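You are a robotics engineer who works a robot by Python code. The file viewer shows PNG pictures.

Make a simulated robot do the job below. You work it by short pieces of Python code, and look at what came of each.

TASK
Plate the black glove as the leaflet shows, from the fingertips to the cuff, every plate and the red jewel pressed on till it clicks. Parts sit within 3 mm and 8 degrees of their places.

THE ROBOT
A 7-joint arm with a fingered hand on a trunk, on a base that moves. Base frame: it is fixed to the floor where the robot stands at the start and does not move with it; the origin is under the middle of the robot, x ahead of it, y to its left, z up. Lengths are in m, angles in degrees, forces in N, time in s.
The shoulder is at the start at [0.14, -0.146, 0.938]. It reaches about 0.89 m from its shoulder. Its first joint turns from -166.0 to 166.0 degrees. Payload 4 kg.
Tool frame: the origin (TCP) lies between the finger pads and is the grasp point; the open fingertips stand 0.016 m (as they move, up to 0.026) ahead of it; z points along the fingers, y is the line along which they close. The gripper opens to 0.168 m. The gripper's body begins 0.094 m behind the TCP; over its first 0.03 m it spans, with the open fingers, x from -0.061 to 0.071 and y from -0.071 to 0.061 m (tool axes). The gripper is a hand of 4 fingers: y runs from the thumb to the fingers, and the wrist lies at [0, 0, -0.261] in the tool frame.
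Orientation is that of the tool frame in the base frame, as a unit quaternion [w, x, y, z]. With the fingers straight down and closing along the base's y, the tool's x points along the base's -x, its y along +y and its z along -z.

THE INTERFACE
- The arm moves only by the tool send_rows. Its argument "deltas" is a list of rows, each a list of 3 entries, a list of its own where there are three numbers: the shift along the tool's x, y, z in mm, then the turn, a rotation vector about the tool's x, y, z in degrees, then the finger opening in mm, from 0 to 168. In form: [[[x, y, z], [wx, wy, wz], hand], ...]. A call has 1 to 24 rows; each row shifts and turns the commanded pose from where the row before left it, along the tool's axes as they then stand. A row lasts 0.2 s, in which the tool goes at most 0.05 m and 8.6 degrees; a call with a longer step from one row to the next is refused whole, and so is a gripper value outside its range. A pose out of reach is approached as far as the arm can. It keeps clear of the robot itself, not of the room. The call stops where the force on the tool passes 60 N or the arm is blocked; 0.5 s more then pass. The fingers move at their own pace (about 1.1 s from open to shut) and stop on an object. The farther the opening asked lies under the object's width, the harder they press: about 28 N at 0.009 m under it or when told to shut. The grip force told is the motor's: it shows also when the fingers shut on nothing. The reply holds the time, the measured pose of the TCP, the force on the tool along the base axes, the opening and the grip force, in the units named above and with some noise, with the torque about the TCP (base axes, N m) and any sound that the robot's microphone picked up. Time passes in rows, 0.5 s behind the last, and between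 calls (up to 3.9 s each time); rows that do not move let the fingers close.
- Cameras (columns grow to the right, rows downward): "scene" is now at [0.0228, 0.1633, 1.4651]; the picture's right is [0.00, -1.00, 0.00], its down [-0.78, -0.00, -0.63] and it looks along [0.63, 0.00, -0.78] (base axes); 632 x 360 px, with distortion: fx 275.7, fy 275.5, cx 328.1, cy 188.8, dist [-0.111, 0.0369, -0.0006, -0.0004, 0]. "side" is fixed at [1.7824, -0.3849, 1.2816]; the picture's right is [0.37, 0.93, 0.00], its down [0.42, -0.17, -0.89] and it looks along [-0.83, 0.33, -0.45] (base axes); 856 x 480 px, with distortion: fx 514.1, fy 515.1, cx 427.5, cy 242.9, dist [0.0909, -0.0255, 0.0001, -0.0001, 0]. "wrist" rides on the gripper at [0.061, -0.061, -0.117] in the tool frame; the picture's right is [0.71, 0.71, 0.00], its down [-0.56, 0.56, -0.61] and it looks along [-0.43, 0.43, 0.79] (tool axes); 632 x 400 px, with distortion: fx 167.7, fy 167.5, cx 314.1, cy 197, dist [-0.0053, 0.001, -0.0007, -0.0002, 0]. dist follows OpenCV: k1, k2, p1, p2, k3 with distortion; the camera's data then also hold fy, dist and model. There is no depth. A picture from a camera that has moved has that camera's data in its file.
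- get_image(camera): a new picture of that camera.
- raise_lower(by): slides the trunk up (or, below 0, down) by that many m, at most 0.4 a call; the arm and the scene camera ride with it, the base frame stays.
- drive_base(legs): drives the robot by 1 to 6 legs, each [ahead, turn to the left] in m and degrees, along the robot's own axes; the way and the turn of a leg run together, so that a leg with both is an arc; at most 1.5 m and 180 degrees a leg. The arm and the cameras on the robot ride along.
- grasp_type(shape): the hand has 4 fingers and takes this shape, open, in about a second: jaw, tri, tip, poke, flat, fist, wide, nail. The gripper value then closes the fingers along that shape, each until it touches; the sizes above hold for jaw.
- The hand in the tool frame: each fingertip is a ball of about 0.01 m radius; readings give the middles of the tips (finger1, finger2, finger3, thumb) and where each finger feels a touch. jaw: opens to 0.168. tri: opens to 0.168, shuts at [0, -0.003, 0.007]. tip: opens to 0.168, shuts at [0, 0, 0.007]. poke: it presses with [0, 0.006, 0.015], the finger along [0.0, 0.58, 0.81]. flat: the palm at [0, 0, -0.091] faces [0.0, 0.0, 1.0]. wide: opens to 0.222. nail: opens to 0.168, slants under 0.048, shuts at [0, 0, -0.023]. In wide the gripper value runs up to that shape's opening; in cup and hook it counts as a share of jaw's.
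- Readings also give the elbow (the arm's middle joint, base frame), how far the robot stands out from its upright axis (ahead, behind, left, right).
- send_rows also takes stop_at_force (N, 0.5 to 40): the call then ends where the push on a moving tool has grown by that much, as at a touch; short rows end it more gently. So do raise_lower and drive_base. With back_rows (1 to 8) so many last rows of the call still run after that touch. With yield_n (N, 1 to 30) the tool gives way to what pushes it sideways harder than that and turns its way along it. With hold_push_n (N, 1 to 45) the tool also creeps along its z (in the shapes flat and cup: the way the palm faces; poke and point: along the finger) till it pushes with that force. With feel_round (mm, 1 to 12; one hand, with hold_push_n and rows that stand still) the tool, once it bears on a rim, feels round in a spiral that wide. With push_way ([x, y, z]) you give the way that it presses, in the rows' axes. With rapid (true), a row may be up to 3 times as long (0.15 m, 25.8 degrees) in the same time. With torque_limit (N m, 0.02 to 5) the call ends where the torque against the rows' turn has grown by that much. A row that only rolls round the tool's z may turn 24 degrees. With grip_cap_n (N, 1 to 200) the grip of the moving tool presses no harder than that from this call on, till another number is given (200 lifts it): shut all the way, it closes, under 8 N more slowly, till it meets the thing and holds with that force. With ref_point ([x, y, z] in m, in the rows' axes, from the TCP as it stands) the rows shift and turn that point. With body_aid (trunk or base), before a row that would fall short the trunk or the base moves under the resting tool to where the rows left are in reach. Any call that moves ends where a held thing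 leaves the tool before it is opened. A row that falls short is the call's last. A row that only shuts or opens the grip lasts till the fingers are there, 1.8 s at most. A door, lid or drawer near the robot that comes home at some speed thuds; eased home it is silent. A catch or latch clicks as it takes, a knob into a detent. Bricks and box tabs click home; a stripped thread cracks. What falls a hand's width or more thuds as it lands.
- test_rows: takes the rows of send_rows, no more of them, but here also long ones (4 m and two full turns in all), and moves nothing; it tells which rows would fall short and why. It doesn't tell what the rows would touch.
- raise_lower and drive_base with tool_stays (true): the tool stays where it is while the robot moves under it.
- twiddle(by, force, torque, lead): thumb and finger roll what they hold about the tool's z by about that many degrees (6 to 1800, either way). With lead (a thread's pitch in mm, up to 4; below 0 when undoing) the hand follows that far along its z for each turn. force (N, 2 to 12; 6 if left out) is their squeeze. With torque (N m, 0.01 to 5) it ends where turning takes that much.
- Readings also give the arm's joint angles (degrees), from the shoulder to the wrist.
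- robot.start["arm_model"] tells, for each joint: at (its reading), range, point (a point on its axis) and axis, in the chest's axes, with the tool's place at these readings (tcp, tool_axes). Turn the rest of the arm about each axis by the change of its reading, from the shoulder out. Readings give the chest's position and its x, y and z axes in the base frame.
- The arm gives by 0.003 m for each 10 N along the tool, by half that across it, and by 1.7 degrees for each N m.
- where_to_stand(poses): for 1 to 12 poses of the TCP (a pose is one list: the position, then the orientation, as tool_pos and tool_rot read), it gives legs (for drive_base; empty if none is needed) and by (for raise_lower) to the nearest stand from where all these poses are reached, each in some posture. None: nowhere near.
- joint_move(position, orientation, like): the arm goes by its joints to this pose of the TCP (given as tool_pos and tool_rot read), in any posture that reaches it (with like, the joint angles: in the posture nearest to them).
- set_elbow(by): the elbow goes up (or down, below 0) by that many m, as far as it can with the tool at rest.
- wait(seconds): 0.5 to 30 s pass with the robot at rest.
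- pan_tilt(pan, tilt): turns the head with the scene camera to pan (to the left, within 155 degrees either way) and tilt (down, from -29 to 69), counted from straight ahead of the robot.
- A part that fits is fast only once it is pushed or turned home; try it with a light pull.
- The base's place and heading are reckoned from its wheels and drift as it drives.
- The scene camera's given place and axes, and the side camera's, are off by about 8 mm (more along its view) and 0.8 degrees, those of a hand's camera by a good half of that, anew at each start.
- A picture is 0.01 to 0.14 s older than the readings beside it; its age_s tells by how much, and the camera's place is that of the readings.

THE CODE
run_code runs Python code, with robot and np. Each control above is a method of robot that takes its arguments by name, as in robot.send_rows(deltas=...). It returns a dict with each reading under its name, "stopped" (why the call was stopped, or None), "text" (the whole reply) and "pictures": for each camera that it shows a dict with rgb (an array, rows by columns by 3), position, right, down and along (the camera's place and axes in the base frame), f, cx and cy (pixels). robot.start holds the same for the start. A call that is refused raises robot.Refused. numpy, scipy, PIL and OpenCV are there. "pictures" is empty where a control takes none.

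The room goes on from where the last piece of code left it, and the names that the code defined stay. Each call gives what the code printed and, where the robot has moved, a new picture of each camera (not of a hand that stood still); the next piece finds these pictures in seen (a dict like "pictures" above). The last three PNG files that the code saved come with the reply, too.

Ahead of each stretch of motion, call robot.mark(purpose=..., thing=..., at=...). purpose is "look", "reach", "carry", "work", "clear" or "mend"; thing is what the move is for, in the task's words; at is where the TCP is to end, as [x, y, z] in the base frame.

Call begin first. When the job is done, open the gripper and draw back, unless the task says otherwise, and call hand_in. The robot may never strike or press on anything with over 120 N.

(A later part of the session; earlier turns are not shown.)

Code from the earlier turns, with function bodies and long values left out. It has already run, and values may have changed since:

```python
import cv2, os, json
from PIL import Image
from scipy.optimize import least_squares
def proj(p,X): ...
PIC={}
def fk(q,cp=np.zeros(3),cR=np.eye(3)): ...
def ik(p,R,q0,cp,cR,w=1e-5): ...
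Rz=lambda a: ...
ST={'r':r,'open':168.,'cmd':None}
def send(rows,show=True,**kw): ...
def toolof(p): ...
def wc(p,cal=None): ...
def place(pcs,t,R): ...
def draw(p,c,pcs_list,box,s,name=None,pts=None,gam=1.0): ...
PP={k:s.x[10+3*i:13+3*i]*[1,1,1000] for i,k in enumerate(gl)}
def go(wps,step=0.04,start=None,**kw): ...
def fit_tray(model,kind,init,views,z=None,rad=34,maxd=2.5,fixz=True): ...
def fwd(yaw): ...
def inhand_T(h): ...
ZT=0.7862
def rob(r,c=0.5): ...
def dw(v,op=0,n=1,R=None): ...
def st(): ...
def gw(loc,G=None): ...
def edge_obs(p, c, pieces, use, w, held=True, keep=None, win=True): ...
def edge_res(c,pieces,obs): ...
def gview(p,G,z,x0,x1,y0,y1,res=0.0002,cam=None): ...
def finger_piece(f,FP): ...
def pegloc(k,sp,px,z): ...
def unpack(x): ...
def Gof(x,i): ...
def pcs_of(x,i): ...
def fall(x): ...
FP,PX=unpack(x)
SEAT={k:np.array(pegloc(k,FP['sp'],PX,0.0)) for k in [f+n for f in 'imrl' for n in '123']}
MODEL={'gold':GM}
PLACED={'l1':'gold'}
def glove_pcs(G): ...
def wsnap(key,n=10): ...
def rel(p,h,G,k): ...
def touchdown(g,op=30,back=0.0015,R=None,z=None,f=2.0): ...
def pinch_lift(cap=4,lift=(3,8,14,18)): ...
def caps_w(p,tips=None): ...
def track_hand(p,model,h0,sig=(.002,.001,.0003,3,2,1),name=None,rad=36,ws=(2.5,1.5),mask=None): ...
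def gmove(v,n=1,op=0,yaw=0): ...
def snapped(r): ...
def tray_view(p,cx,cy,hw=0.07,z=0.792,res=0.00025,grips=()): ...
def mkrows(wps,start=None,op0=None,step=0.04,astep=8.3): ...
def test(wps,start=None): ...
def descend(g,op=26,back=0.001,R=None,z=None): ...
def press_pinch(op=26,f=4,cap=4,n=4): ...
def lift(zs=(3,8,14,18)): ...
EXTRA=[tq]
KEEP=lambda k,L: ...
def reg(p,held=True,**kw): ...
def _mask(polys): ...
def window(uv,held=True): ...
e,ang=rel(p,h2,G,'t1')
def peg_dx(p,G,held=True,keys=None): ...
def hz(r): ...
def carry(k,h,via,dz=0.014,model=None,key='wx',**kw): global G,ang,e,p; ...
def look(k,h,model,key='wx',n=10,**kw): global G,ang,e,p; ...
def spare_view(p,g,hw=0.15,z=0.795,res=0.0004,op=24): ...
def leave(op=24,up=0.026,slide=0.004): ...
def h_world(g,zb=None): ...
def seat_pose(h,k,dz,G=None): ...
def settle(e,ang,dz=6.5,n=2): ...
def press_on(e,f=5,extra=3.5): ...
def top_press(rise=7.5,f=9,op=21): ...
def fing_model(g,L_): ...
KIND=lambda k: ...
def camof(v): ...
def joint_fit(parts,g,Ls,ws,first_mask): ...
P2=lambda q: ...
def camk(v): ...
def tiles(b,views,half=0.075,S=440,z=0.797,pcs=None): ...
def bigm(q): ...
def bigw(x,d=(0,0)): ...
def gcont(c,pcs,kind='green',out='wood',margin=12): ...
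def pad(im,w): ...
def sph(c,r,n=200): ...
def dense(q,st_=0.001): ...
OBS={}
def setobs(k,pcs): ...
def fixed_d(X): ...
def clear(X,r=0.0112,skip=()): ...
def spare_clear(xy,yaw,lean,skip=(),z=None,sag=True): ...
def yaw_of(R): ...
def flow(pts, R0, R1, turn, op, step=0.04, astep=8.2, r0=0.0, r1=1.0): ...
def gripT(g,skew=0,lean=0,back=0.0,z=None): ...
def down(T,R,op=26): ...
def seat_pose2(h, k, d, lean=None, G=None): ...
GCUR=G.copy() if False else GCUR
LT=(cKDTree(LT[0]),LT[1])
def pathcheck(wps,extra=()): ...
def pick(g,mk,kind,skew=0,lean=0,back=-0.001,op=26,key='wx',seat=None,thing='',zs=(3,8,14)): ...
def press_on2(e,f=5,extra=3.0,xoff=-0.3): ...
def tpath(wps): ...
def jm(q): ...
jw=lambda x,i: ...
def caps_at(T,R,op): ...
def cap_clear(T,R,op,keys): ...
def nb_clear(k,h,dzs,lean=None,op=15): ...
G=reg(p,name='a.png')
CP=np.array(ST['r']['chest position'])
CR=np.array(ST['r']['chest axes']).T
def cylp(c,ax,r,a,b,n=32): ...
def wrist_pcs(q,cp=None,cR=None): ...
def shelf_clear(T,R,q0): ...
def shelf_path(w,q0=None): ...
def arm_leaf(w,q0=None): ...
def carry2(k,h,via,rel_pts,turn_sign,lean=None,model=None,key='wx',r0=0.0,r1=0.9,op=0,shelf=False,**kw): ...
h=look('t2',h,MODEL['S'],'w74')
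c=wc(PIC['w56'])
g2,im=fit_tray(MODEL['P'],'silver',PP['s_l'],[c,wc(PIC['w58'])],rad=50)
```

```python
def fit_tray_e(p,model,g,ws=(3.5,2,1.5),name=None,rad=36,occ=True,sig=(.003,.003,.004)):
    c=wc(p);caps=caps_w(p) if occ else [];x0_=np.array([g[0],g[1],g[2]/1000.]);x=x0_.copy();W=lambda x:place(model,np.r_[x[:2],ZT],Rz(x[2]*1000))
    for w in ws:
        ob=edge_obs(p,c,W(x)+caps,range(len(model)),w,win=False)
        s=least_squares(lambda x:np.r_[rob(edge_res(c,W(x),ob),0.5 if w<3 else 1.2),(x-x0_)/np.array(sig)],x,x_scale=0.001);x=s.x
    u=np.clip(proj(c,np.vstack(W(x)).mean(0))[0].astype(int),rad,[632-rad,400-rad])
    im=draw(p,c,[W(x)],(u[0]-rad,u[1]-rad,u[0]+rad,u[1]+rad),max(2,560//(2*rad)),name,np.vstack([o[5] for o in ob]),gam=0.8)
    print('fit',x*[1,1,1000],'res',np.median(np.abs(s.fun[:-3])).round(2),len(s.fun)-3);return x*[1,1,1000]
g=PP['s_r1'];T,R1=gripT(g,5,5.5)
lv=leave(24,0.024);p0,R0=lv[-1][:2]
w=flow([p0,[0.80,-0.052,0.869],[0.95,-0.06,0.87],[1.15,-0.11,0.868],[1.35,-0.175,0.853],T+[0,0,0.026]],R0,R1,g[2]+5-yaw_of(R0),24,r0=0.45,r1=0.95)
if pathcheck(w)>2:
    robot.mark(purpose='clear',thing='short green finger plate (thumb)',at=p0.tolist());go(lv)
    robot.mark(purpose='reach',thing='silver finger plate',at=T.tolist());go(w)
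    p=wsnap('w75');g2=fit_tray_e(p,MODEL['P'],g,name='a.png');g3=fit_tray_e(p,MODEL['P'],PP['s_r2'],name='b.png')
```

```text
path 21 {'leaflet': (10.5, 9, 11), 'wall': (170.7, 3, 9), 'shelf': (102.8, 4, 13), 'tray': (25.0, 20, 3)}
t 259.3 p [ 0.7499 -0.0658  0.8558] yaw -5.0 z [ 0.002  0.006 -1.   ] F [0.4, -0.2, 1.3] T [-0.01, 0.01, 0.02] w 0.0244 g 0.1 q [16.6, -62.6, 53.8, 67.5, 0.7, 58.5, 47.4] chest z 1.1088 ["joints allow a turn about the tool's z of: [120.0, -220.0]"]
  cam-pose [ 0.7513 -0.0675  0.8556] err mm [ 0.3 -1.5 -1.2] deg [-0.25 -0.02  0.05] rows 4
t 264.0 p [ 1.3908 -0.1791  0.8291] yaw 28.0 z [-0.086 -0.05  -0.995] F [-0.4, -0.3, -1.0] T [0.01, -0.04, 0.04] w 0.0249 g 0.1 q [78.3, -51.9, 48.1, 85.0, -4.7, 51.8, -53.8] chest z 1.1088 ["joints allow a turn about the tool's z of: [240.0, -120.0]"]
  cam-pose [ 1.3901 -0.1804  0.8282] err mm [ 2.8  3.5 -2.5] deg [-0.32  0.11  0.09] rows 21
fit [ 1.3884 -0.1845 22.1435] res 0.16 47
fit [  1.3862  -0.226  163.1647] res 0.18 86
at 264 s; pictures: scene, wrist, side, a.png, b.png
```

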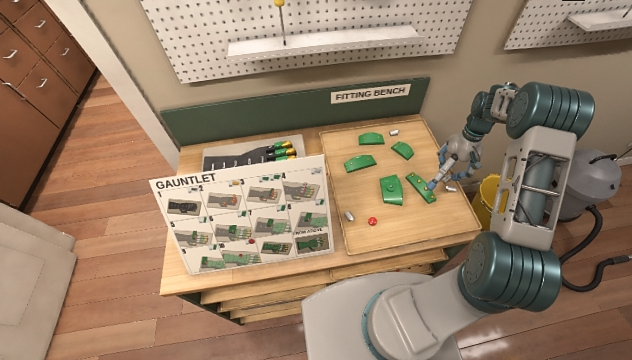

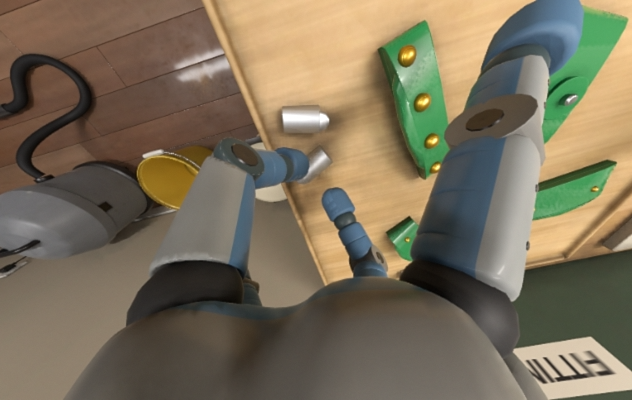

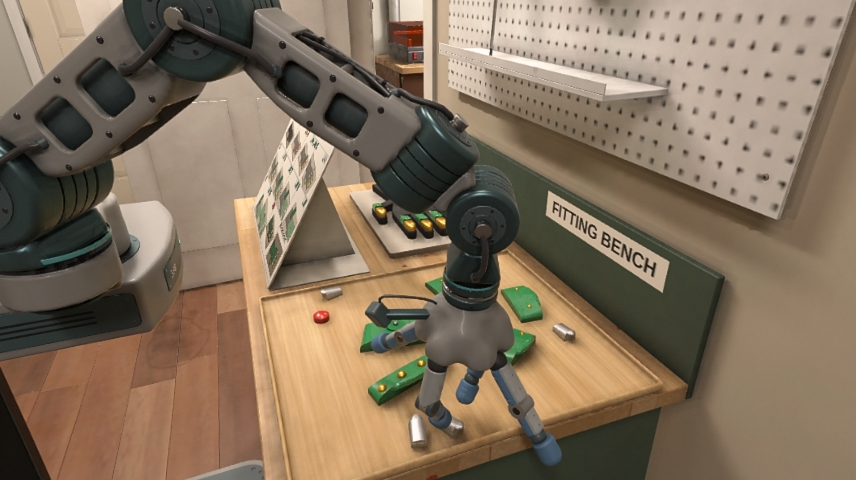

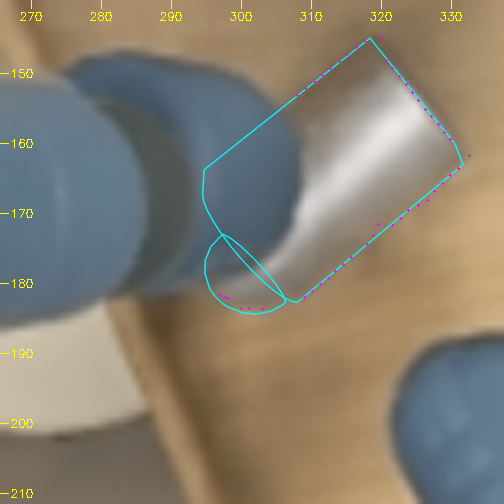

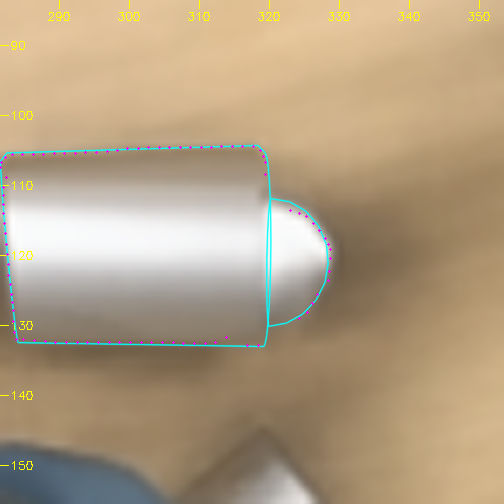

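```python
def pick2(g,mk,skew=0,lean=0,back=-0.001,lat=0.0,op=24,key='wx',at=None,thing='',up=([0,0,3],[0,0,8],[0,0,14]),two=False):
    T,R1=gripT(g,skew,lean,back=back);T=T+lat*fwd(g[2]+90)
    if two: go([(T+[0,0,0.012],R1,op,0.007)]);go([(T+[0,0,0.002],R1,op,0.004)])
    else: down(T,R1,op)
    r=press_pinch(op);h0=h_world(g);h0[1]=0.001;print(h0)
    robot.mark(purpose='carry',thing=thing,at=list(map(float,at)))
    st();r=send(sum([dw(v) for v in up],[]));print('  tips',r['fingertips']);p=wsnap(key);h0[2]=hz(r)
    if r['grip_width']<0.008: print('LOST');return None
    h,im=track_hand(p,MODEL[mk],h0,sig=(.003,.0015,.0003,4,2,1),ws=(3.5,2.5,1.5),name='b.png');return h
PP['s_r2']=g3;g=g2
h=pick2(g,'P',skew=5,lean=5.5,lat=0.001,key='w76',at=gw(SEAT['m3'],GCUR)+[0,0,0.018],thing='silver finger plate')
```

```text
t 265.2 p [ 1.3883 -0.1823  0.8097] yaw 27.1 z [-0.082 -0.042 -0.996] F [0.3, -0.4, -0.2] T [0.03, 0.0, 0.01] w 0.0249 g 0.1 q [78.6, -52.3, 49.8, 86.4, -4.6, 48.1, -53.1] chest z 1.1088 ["joints allow a turn about the tool's z of: [240.0, -120.0]"]
  cam-pose [ 1.3889 -0.1816  0.8084] err mm [-0.6  1.2  1.6] deg [ 0.16 -0.06 -0.15] rows 4
t 267.5 p [ 1.3884 -0.1826  0.8037] yaw 27.1 z [-0.082 -0.042 -0.996] F [0.2, -0.7, 4.4] T [0.01, -0.06, -0.01] w 0.0163 g 4.5 q [78.5, -52.2, 50.5, 86.4, -4.5, 47.4, -53.1] chest z 1.1089 ['mean force: [0.1, -0.48, 2.33]', 'touch: [-, [-0.0017, 0.0125, 0.0105], -, [-0.0031, -0.0134, 0.0117]]', "joints allow a turn about the tool's z of: [240.0, -120.0]"]
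  tips [[0.1085, -0.0004, 0.0004], [-0.0003, 0.0171, 0.0065], [-0.1097, 0.0001, -0.0023], [-0.0003, -0.0171, 0.0057]]
[-0.001   0.001   0.0171 -4.8295 -5.4356  0.3732]
t 268.6 p [ 1.3866 -0.1833  0.8247] yaw 27.1 z [-0.082 -0.042 -0.996] F [0.5, 0.4, 0.8] T [0.02, 0.04, -0.01] w 0.0159 g 4.0 q [78.6, -52.3, 47.1, 87.4, -4.7, 49.7, -52.8] chest z 1.1088 ['touch: [-, [-0.0008, 0.0101, 0.0083], -, [-0.0007, -0.0093, 0.0076]]', "joints allow a turn about the tool's z of: [240.0, -120.0]"]
  tips [[0.1079, 0.0003, -0.0006], [-0.0002, 0.0168, 0.0069], [-0.1062, -0.0003, 0.0004], [-0.0003, -0.0171, 0.0057]]
in hand mm [-0.7  1.  18.3] deg [-3.  -5.5  0.4] res 0.25 38
at 269 s; pictures: scene, wrist, side, b.png
```

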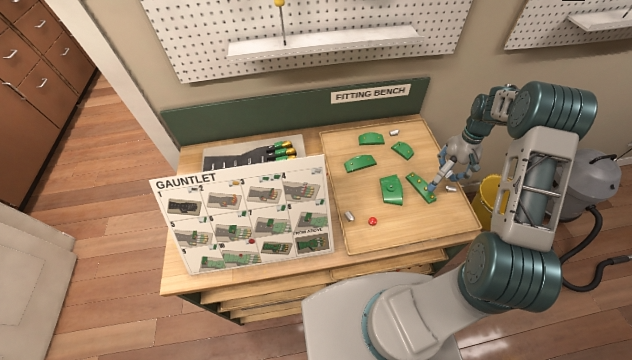

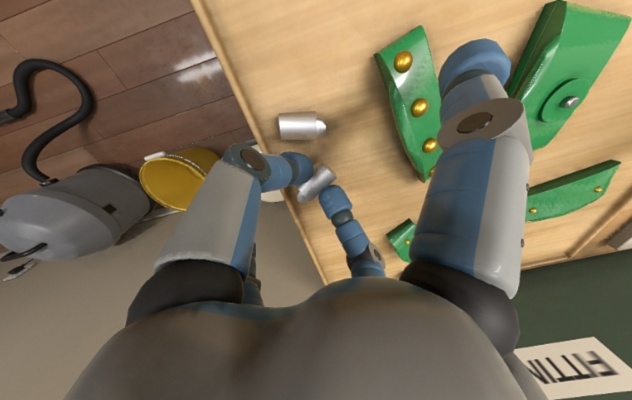

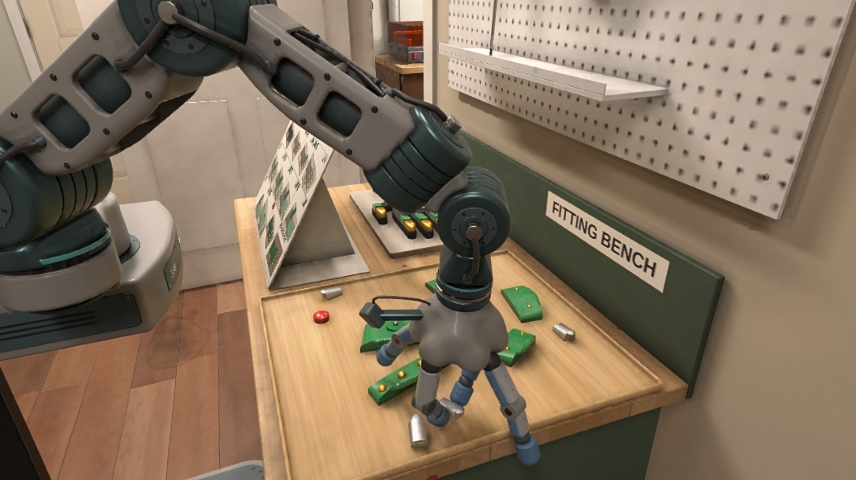

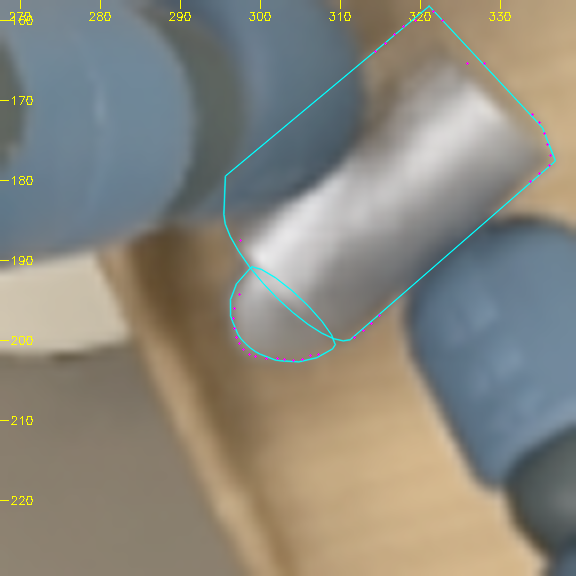

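```python
OBS.pop('s_r1')
h=carry2('m3',h,[[1.35,-0.17,0.858],[1.12,-0.085,0.872],[0.93,-0.015,0.87]],[[12,0,28],[-2,0,21],[-2,0,14]],0,lean=4.5,model=MODEL['P'],key='w77',r0=0.0,r1=0.55,shelf=True)
```

```text
path 20 {'leaflet': (33.6, 10, 11), 'wall': (114.6, 18, 9), 'shelf': (47.8, 17, 13), 'tray': (39.4, 0, 2)}
arm-leaflet [356, 354, 338, 319, 294, 264, 233, 203, 176, 154, 138, 128, 120, 113, 109, 106, 102, 99, 92, 87] [ 19. -51.  58.  62.  -7.  58.  35.] 0.0
shelf (conservative by 4 mm) [178.6, 172.5, 167.3, 161.5, 155.1, 148.0, 138.8, 125.0, 111.7, 98.6, 84.6, 70.8, 58.7, 49.0, 41.8, 36.1, 32.4, 31.5, 34.7, 38.4] [ 19. -52.  58.  61.  -7.  58.  35.] 0.0
t 273.1 p [0.8173 0.0037 0.8515] yaw 0.6 z [-0.084  0.008 -0.996] F [-0.6, 0.2, -0.3] T [-0.01, 0.02, 0.0] w 0.0157 g 4.1 q [18.7, -51.0, 56.6, 63.2, -7.4, 57.3, 34.9] chest z 1.1086 ['touch: [-, [-0.0001, 0.0099, 0.0089], -, [-0.0015, -0.0085, 0.0087]]', "joints allow a turn about the tool's z of: [140.0, -210.0]"]
  cam-pose [0.8167 0.0036 0.8516] err mm [-0.8 -0.6  3.3] deg [0.28 0.27 0.3 ] rows 20
reg d [-0.67  0.91  0.43  0.02] sd [0.24 0.15 0.26 0.13] n 84 res 0.09
 peg dx []
in hand mm [-0.5  1.1 18.3] deg [-2.3 -5.4  0.4] res 0.14 44
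plate from seat m3 [-2.38 -1.37 16.92] yaw,pitch,roll [ 1.  -0.6  0.7]
at 273 s; pictures: scene, wrist, side, a.png, b.png
```

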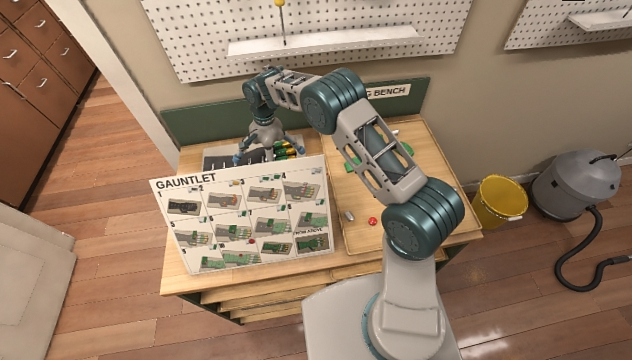

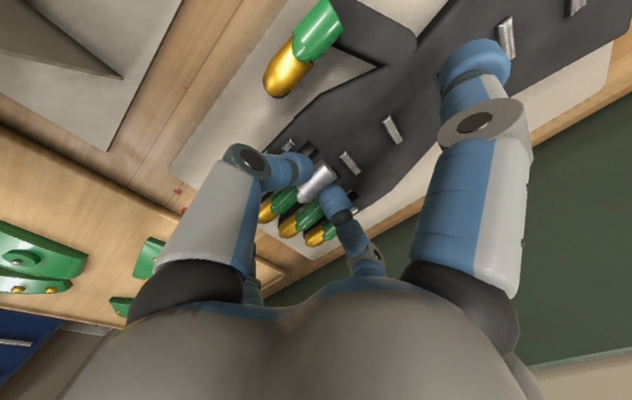

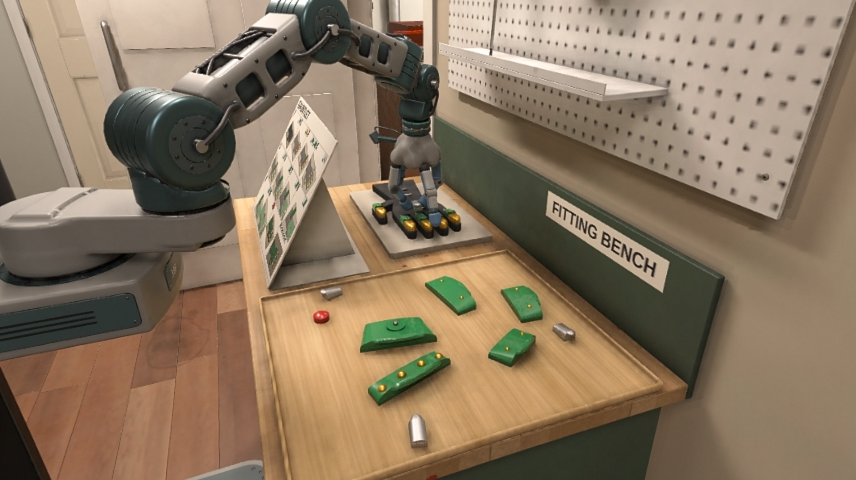

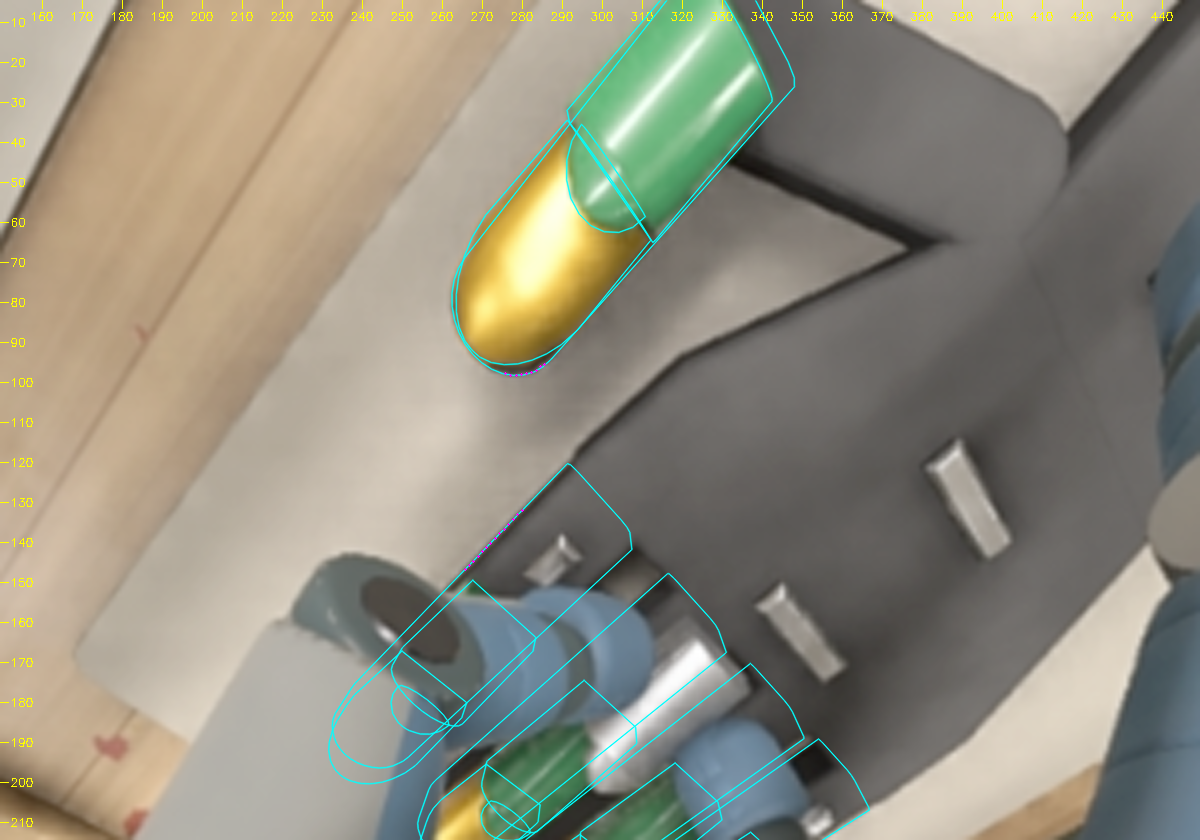

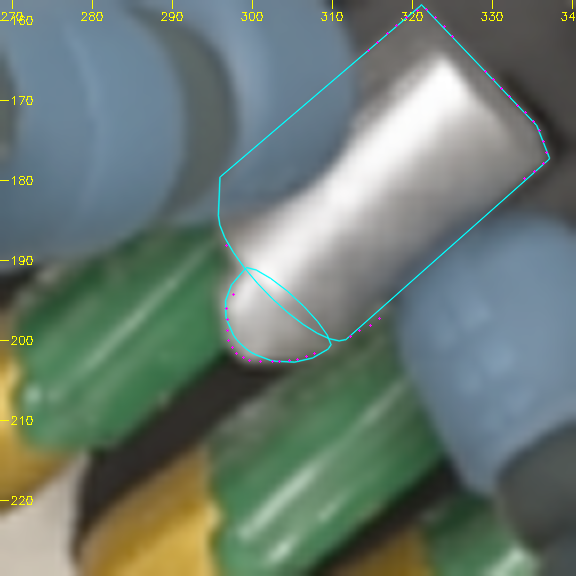

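```python
ORDER=['l1','m1','t1','i1','r1','l2','m2','r2','i2','t2'];PL_ALL=dict(PLACED);GP={}
for key,n in (('w49',5),('w51',5),('w54',6),('w55',6),('w59',7),('w62',7),('w67',8),('w68',8),('w73',9),('w74',9),('w77',10)):
    PLACED={k:PL_ALL[k] for k in ORDER[:n]};GP[key]=reg(PIC[key])
PLACED=dict(PL_ALL)
ims=[gview(PIC[k],GP[k],0.0,-0.25,0.03,-0.09,0.10,res=0.0003) for k in ('w77','w74','w67','w55')]
for im in ims:
    for x_ in np.arange(-0.24,0.03,0.02): cv2.putText(im,'%d'%round(x_*1000),(int((x_+0.25)/0.0003)-10,12),0,0.35,(255,0,0),1);cv2.line(im,(int((x_+0.25)/0.0003),14),(int((x_+0.25)/0.0003),22),(255,0,0),1)
    for y_ in np.arange(-0.08,0.1,0.02): cv2.putText(im,'%d'%round(y_*1000),(10,int((0.1-y_)/0.0003)+4),0,0.35,(255,0,0),1);cv2.line(im,(0,int((0.1-y_)/0.0003)),(8,int((0.1-y_)/0.0003)),(255,0,0),1)
Image.fromarray(np.vstack([np.hstack(ims[:2]),np.hstack(ims[2:])])).save('a.png')
```

```text
reg d [-0.29 -0.57 -0.74  0.05] sd [0.18 0.06 0.14 0.07] n 335 res 0.08
 peg dx [ 0.1 -0.   0.2 -0.2 -0.5 -0.5]
reg d [-0.02 -0.68 -0.14 -0.06] sd [0.15 0.05 0.1  0.06] n 361 res 0.08
 peg dx [ 0.2 -0.1 -0.2 -0.4]
reg d [-0.05  0.19  0.65 -0.01] sd [0.1  0.06 0.15 0.07] n 225 res 0.09
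 peg dx [-0.2 -0.2 -0.1 -0.4]
reg d [-0.43 -0.87  0.55  0.11] sd [0.09 0.05 0.13 0.06] n 250 res 0.09
 peg dx [-0.7 -0.4  0.  -0.3]
reg d [-0.61 -0.34  0.31  0.15] sd [0.11 0.06 0.14 0.09] n 241 res 0.07
 peg dx [-0.5 -0.6 -0.6 -0.6 -0.8]
reg d [0.19 0.61 0.28 0.08] sd [0.11 0.05 0.13 0.09] n 257 res 0.06
 peg dx [-0.6 -0.4 -0.8 -0.8 -0.7]
reg d [-0.46 -0.58 -0.16  0.03] sd [0.15 0.09 0.21 0.07] n 203 res 0.09
 peg dx [-0.8 -0.5 -0.6 -0.6 -0.6]
reg d [-1.15 -0.35 -0.37 -0.01] sd [0.13 0.07 0.17 0.06] n 237 res 0.09
 peg dx [-0.7 -0.1 -0.7 -0.6]
reg d [-0.73 -0.2  -0.44  0.12] sd [0.51 0.25 0.44 0.12] n 102 res 0.09
 peg dx []
reg d [-0.19 -0.31 -0.77 -0.02] sd [0.59 0.28 0.51 0.12] n 91 res 0.11
 peg dx []
reg d [-0.67  0.91  0.43  0.02] sd [0.24 0.15 0.26 0.13] n 84 res 0.09
 peg dx []
at 273 s; pictures: a.png
```

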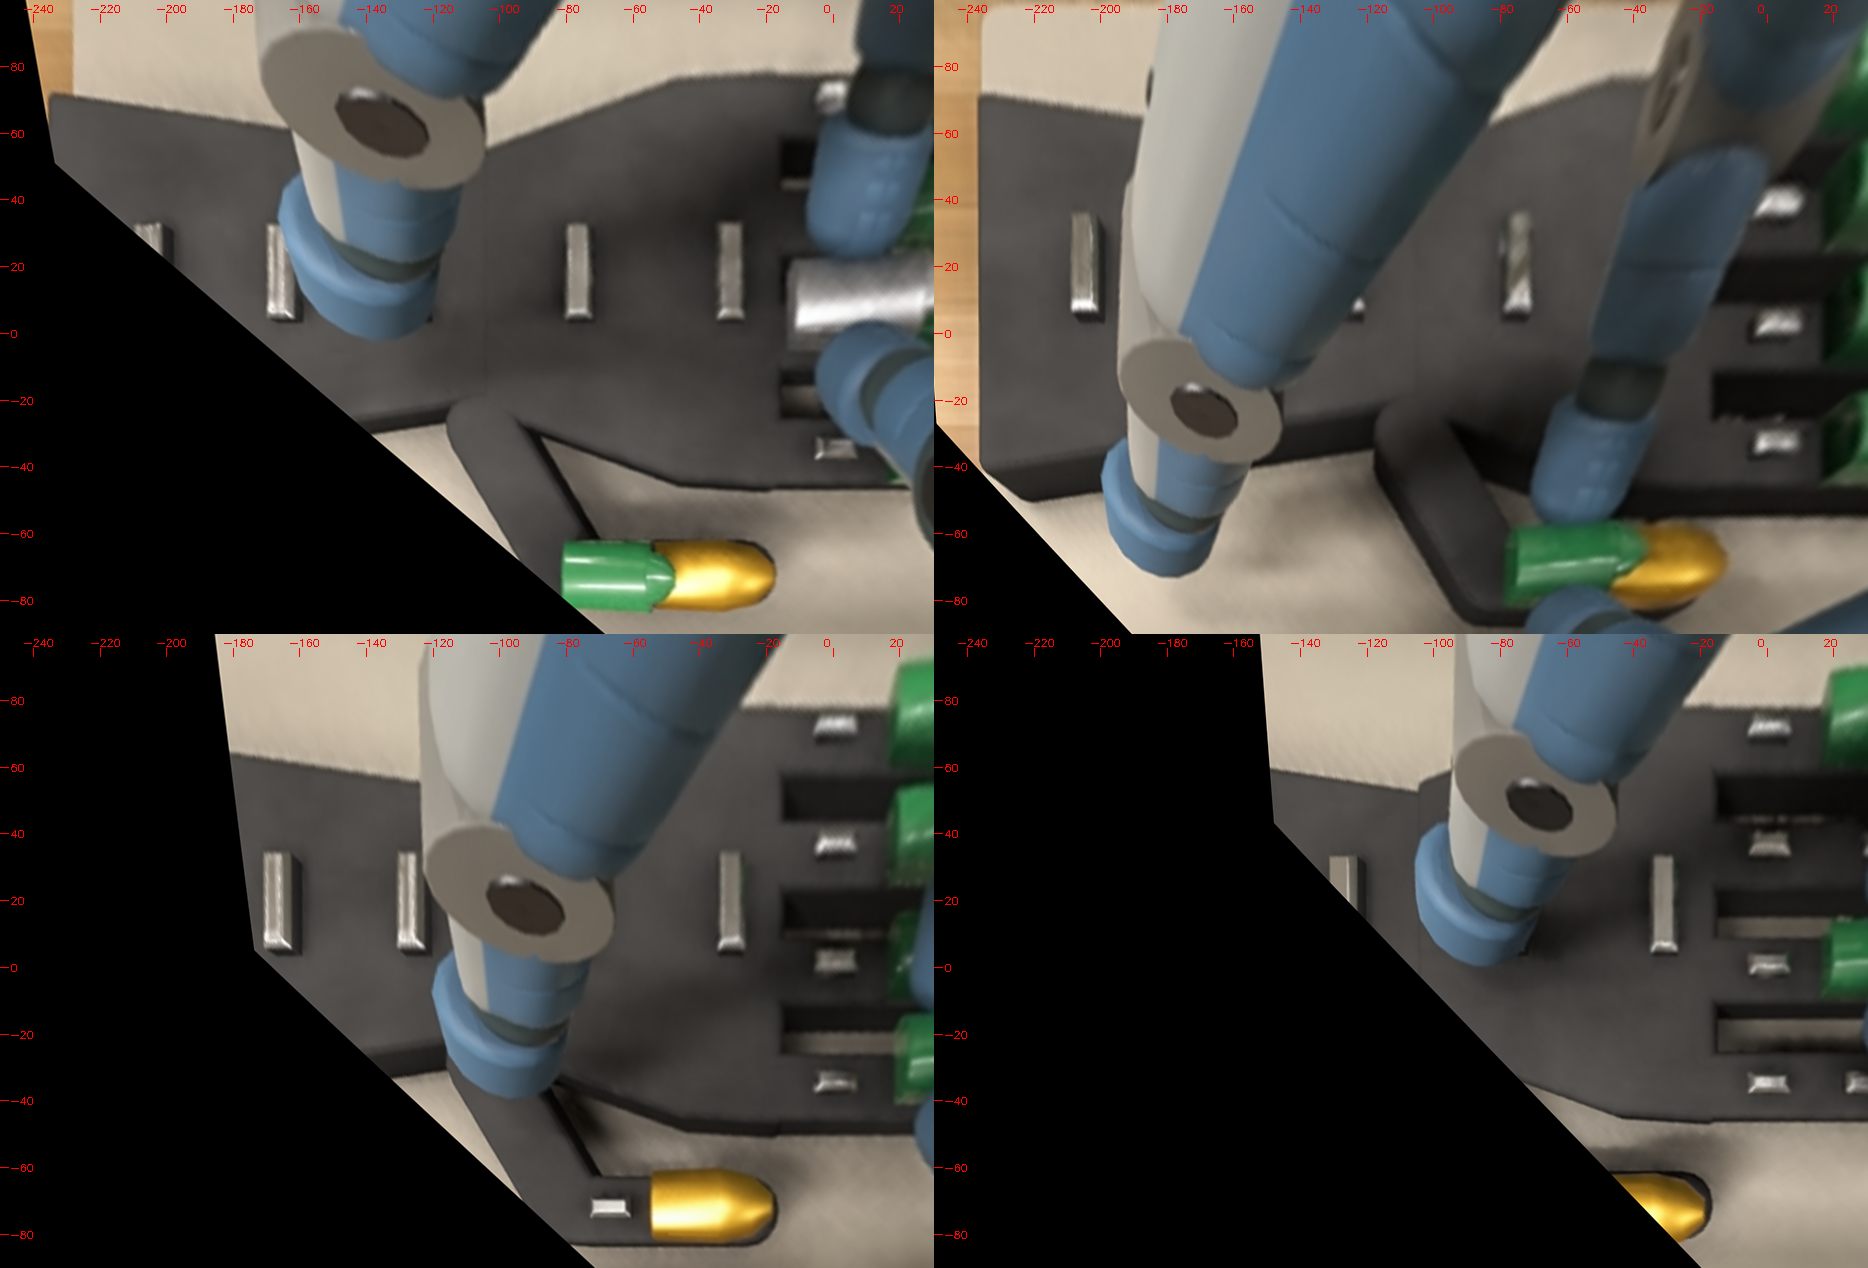

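```python
YC=0.0174
def slab(pts,t=0.0194): return np.array([[x_,YC+s_*w_,z_] for x_,w_ in pts for s_ in(-1,1) for z_ in(0,-t)])
def barm(x_,y_,a,b,ch,H=0.00325): return np.array([[x_+sx*(a/2-c_),y_+sy*(b/2-c_),z_] for sx in(-1,1) for sy in(-1,1) for c_,z_ in((0,0),(0,H-ch),(ch,H))])
def palm_pcs(q):
    q=np.array(q)/1000;return [slab([(q[0],q[3]),(q[1],q[4]),(q[2],q[5])],q[9]),slab([(q[2],q[6]),(q[8],q[7])],q[9])]
def bars_pcs(q):
    q=np.array(q)/1000;return [barm(q[i],q[5],q[6],q[7],q[8]) for i in range(5)]
PQ=np.array([-16,-46,-104.5,60.5,59.5,37,35.5,54.5,-236.5,19.4]);BQ=np.array([-31,-76,-124.5,-162.5,-202,17.4,8.5,27,1.5])
THB=np.array([[x_,y_,z_] for x_,y_ in((-0.118,-0.022),(-0.094,-0.018),(-0.066,-0.066),(-0.088,-0.086)) for z_ in(0.001,-0.02)])
def spare_occ(p):
    t,R=toolof(p);tp_=np.array(p['r']['fingertips'][0]) if 'fingertips' in p['r'] else np.array([.124,0,-.011])
    return [np.vstack([sph(tp_,0.0145,60),sph(np.array([0.05,0,-0.09]),0.02,60),sph((tp_+[0.05,0,-0.09])/2+[0.004,0,-0.002],0.018,60)])@R.T+t]
keys=['w49','w51','w54','w55','w59','w62','w67','w68','w73','w74','w77'];NPL=dict(zip(keys,(5,5,6,6,7,7,8,8,9,9,10)));CS={k:wc(PIC[k]) for k in keys}
def others(k,G):
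    return [gw(finger_piece(f,FP),G) for f in 'imrl']+[gw(q,G) for q in EXTRA+[THB]]+[gw(q+SEAT[s_],G) for s_ in ORDER[:NPL[k]] for q in MODEL[PL_ALL[s_]]]
def near_ok(c,pcs): return [q for q in pcs if ((q-c['position'])@np.array(c['along'])).min()>0.02]
x=np.r_[PQ,BQ]
for w in (3,2,1.5):
    OB={}
    for k in keys:
        c=CS[k];G_=GP[k];A=[gw(q,G_) for q in palm_pcs(x[:10])];B=[gw(q,G_) for q in bars_pcs(x[10:])];oc=spare_occ(PIC[k])
        OB[k]=(edge_obs(PIC[k],c,A+others(k,G_)+oc,range(2),w),edge_obs(PIC[k],c,B+oc,range(5),min(w,2)))
    def f_(x):
        o=[]
        for k in keys:
            for ob,pc in zip(OB[k],(palm_pcs(x[:10]),bars_pcs(x[10:]))):
                if sum(len(q[1]) for q in ob): o.append(edge_res(CS[k],[gw(q,GP[k]) for q in pc],ob))
        return np.r_[rob(np.concatenate(o),0.5 if w<3 else 1.2),(x-np.r_[PQ,BQ])/3]
    s=least_squares(f_,x,max_nfev=12);x=s.x;print(x.round(1),len(s.fun),np.median(abs(s.fun)).round(2))
ims=[]
for k in ('w77','w74'):
    G_=GP[k];ims.append(draw(PIC[k],CS[k],[[gw(q,G_) for q in palm_pcs(x[:10])+bars_pcs(x[10:])]],(250,0,632,270),2.4 if False else 3,pts=np.vstack([o[5] for ob in OB[k] for o in ob]),gam=0.7))
Image.fromarray(np.vstack(ims)).save('a.png')
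```

```text
[ -15.3  -46.7 -104.9   62.    60.4   38.9   35.9   55.6 -236.9   21.   -31.   -75.7 -123.9 -161.4 -202.    17.6    6.8   26.1    0.2] 1246 0.19
[ -15.2  -46.  -105.1   62.4   60.8   38.8   36.1   55.5 -236.9   20.8  -31.   -75.7 -123.  -160.4 -202.    17.5    5.2   25.1   -1.2] 1663 0.25
[ -15.2  -44.1 -105.1   62.5   61.5   38.9   36.1   55.4 -236.9   20.6  -31.2  -75.6 -123.  -160.6 -202.    17.5    5.1   25.2   -0.9] 1395 0.28
at 273 s; pictures: a.png
```

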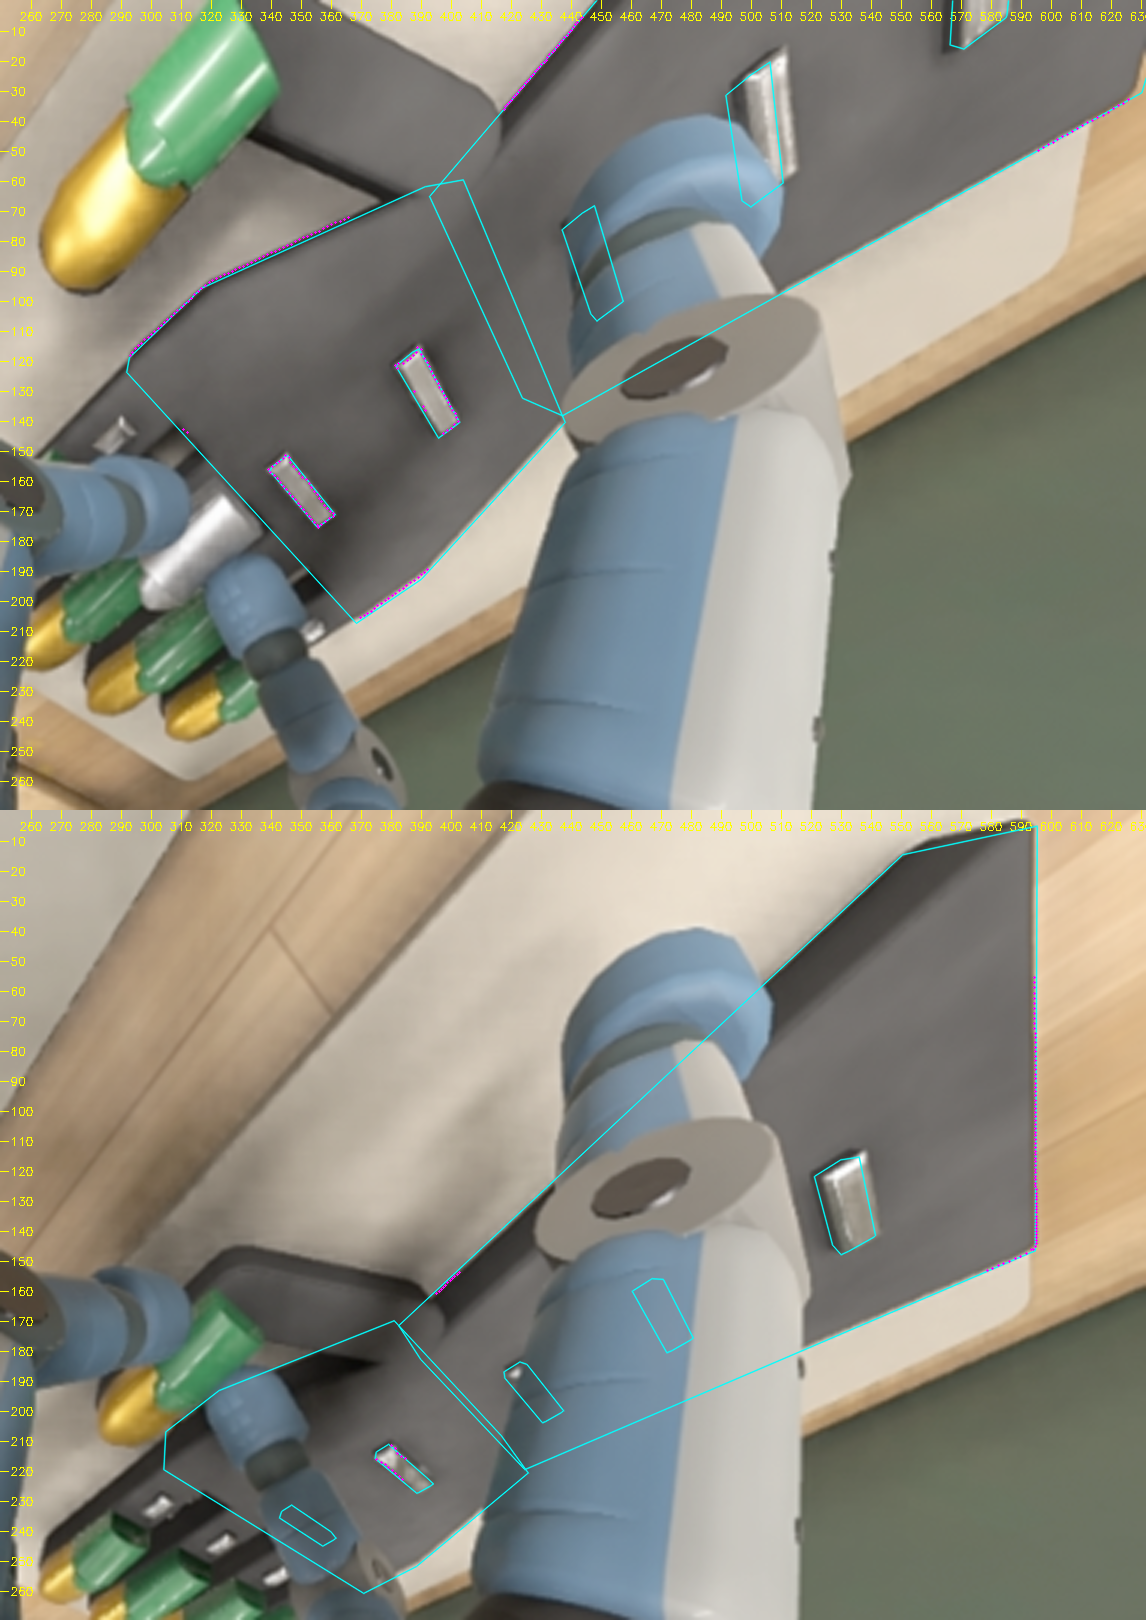

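```python
PQ=np.array([-15.3,-45.5,-105,62.3,60.8,38.8,36.1,55.5,-236.9,20.7])
for k_,x_ in (('kn',-30.9),('bk',-75.5),('c1',-124.2),('c2',-162.8),('c3',-201.6)): SEAT[k_]=np.array([x_/1000,0.01745,0.])
def topm(k,a=0.0071,b=0.0271): return np.array([SEAT[k]+[sx*(a/2-c_),sy*(b/2-c_),z_] for sx in(-1,1) for sy in(-1,1) for c_,z_ in((0.001,0.001),(0,0.003),(0,0.0033))])
def groups(G):
    base=[finger_piece(f,FP) for f in 'imrl']+EXTRA+palm_pcs(PQ);pl=[q+SEAT[k] for k,m in PLACED.items() for q in MODEL[m]]
    bars=[topm(k) for k in ('kn','bk','c1','c2','c3') if k not in PLACED]
    return [[gw(q,G) for q in L_] for L_ in (base,pl,bars)]
def hand_occ(p):
    t,R=toolof(p);o=[];tips=np.array(p['r']['fingertips'])
    for i,rad in enumerate(([1,0,0],[0,1,0],[-1,0,0],[0,-1,0])):
        rad=np.array(rad,float);tp_=tips[i];rr=abs(tp_@rad);root=rad*0.04+[0,0,-0.105]
        kn_=rad*np.interp(rr,[0.01,0.02,0.06,0.093,0.107,0.124],[0.047,0.054,0.072,0.081,0.083,0.087])+[0,0,np.interp(rr,[0.01,0.02,0.06,0.093,0.107,0.124],[-0.034,-0.036,-0.046,-0.05,-0.05,-0.052])]
        o+=[np.vstack([sph(tp_,0.0135,40),sph(kn_,0.015,40)]),np.vstack([sph(kn_,0.016,40),sph(kn_*0.35+root*0.65,0.0165,40)])]
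    return [q@R.T+t for q in o]
def inpic(uv): return (uv[:,0]>3)&(uv[:,0]<628)&(uv[:,1]>3)&(uv[:,1]<np.interp(uv[:,0],[0,130,200,300,400,520,632],[396,300,285,285,270,320,396]))
def reg2(p,held=(),G0=None,name=None,box=(130,0,560,280),sig=(.002,.002,.001,.0003),ws=(3,2,1.5),s_=3):
    G0=GCUR.copy() if G0 is None else G0;c=wc(p);x=np.zeros(4);Gx=lambda x:G0+x*[1,1,1,1000];oc=list(held)+hand_occ(p)
    def kp(k,Xs):
        ok=inpic(proj(c,Xs));Xl=(Xs-G0[:3])@Rz(G0[3])
        return ok&(KEEP(k,Xl) if k<5 else Xl[:,0]<-0.018)
    kq=lambda k,Xs:inpic(proj(c,Xs))&(((Xs-G0[:3])@Rz(G0[3]))[:,2]>0.0005)
    for w in ws:
        A,B,C=groups(Gx(x));th=[gw(THB,Gx(x))]
        ob=[edge_obs(p,c,A+B+th+oc,range(len(A)),w,keep=kp,win=False),edge_obs(p,c,B+oc,range(len(B)),min(w,2.5),keep=kq,win=False),edge_obs(p,c,C+B+oc,range(len(C)),min(w,2),keep=kq,win=False)]
        def f_(x):
            gr=groups(Gx(x));return np.r_[rob(np.concatenate([edge_res(c,q,o)*wt for q,o,wt in zip(gr,ob,(1,1,0.7)) if sum(len(a[1]) for a in o)]),0.5 if w<3 else 1.5),x/np.array(sig)*0.7]
        s=least_squares(f_,x,x_scale=0.001);x=s.x
    sdv=np.sqrt(np.diag(np.linalg.inv(s.jac.T@s.jac)))*700
    print('reg2 d',(x*1000).round(2),'sd',sdv.round(2),'n',[sum(len(a[1]) for a in o) for o in ob],'res',np.median(np.abs(s.fun)).round(2))
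    if name: draw(p,c,groups(Gx(x))+[list(held)],box,s_,name,np.vstack([a[5] for o in ob for a in o]),gam=0.7)
    return Gx(x)
def held_w(p,model,h):
    t,R=toolof(p);a,B=inhand_T(h);return place(model,t+R@a,R@B)
def look(k,h,model,key='wx',n=10,**kw):
    global G,p,e,ang
    p=wsnap(key,n);h,_=track_hand(p,model,h,name='b.png',**kw);G=reg2(p,held_w(p,model,h),name='a.png');e,ang=rel(p,h,G,k);return h
h=look('m3',h,MODEL['P'],'w77')
```

```text
in hand mm [-0.4  1.1 18.2] deg [-2.2 -5.2  0.4] res 0.15 43
reg2 d [-0.75  1.    0.12  0.04] sd [0.07 0.05 0.1  0.03] n [230, 223, 119] res 0.29
plate from seat m3 [-2.32 -1.48 17.27] yaw,pitch,roll [ 1.1 -0.4  0.7]
at 273 s; pictures: b.png, a.png
```

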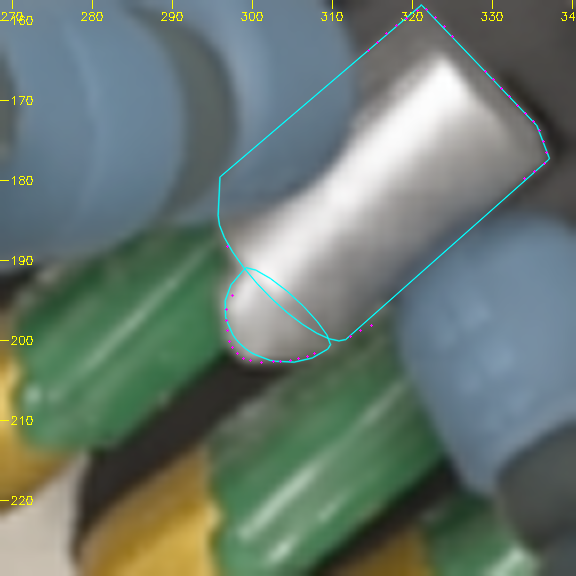

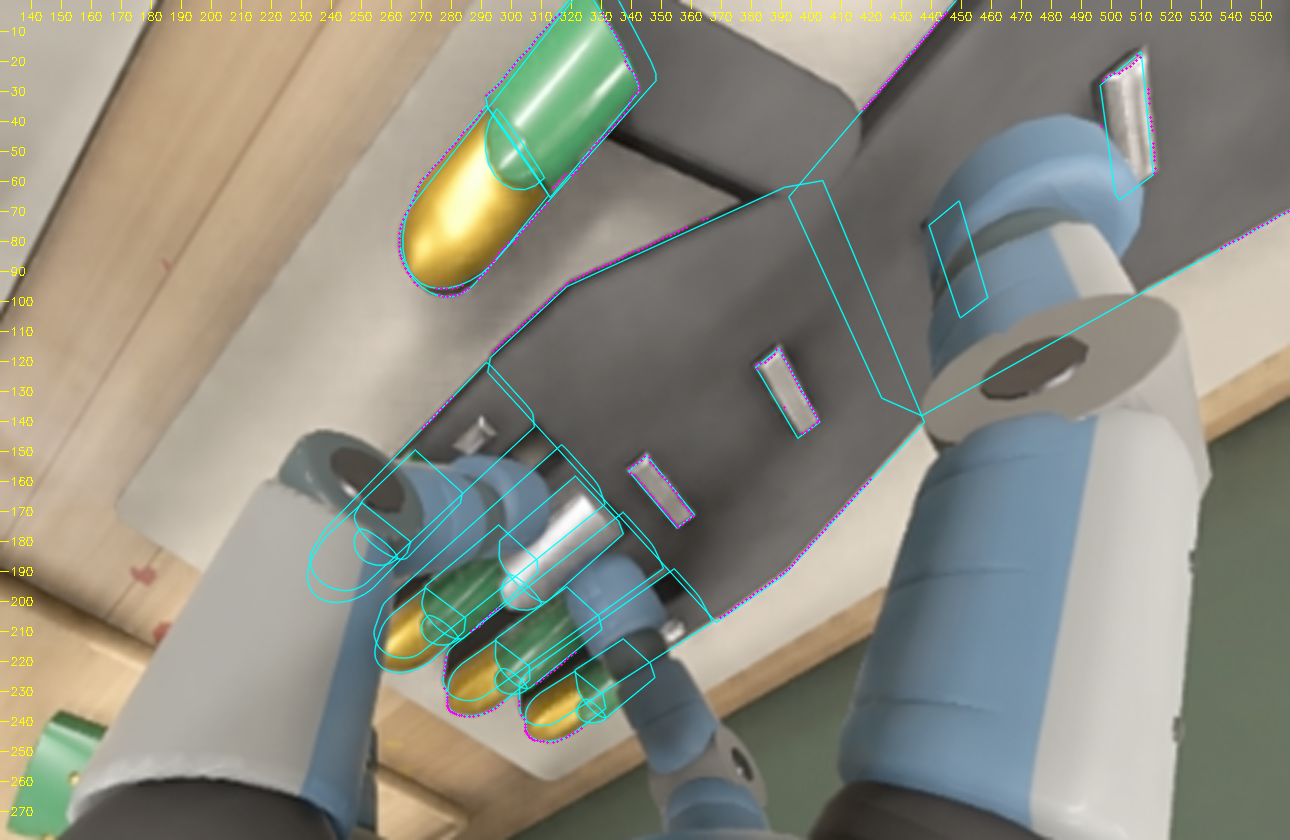

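```python
def lower_press(k,h,mk,key,thing,dz=8,f=7,xoff=-0.3,extra=3.0):
    if e[2]>0.0135 or np.hypot(e[0],e[1])>0.004 or abs(ang[0])>2.5:
        settle(e-np.array([-0.0015,0,0]),ang,dz=dz);h=look(k,h,MODEL[mk],key+'a')
    assert np.hypot(e[0]+0.001,e[1])<0.003
    robot.mark(purpose='work',thing=thing,at=(gw(SEAT[k],G)+[0,0,0.018]).tolist())
    r=press_on2(e,f=f,extra=extra,xoff=xoff);h=look(k,h,MODEL[mk],key);return h,r
h,r=lower_press('m3',h,'P','w78','silver finger plate (middle finger)')
```

```text
t 274.0 p [0.8189 0.005  0.8417] yaw -0.2 z [-0.084  0.006 -0.996] F [-0.2, 0.4, -0.6] T [0.0, 0.02, 0.01] w 0.0157 g 4.2 q [18.5, -50.4, 57.8, 62.9, -7.2, 56.4, 35.1] chest z 1.1086 ['touch: [-, [0.0001, 0.0107, 0.0094], -, [-0.001, -0.0088, 0.0079]]', "joints allow a turn about the tool's z of: [140.0, -210.0]"]
in hand mm [-0.5  1.1 18.2] deg [-2.2 -5.1  0.4] res 0.13 42
reg2 d [ 0.05 -0.02  0.61  0.04] sd [0.07 0.05 0.08 0.03] n [218, 243, 172] res 0.36
plate from seat m3 [-0.05  1.21  7.89] yaw,pitch,roll [ 0.2 -0.3  0.6]
t 276.7 p [0.8188 0.0055 0.8324] yaw -0.2 z [-0.082  0.01  -0.997] F [-1.4, 0.7, 5.7] T [0.01, -0.01, 0.02] w 0.0158 g 4.6 q [18.5, -50.5, 58.7, 63.3, -6.9, 55.0, 34.9] chest z 1.1087 ['touch: [-, [0.0001, 0.0102, 0.008], -, [-0.0011, -0.0099, 0.0079]]', "joints allow a turn about the tool's z of: [140.0, -210.0]", 'heard: snap']
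SNAP [[0.1079, 0.0003, -0.0006], [0.0003, 0.0165, 0.0063], [-0.1062, -0.0003, 0.0004], [-0.0003, -0.0171, 0.0057]]
in hand mm [-0.8  1.3 18.1] deg [-1.  -4.7  0.3] res 0.31 38
reg2 d [-0.44 -0.5   0.06 -0.04] sd [0.07 0.05 0.08 0.03] n [181, 179, 105] res 0.19
plate from seat m3 [-0.1   0.36 -0.71] yaw,pitch,roll [1.5 0.2 0.7]
at 277 s; pictures: scene, wrist, side, b.png, a.png
```

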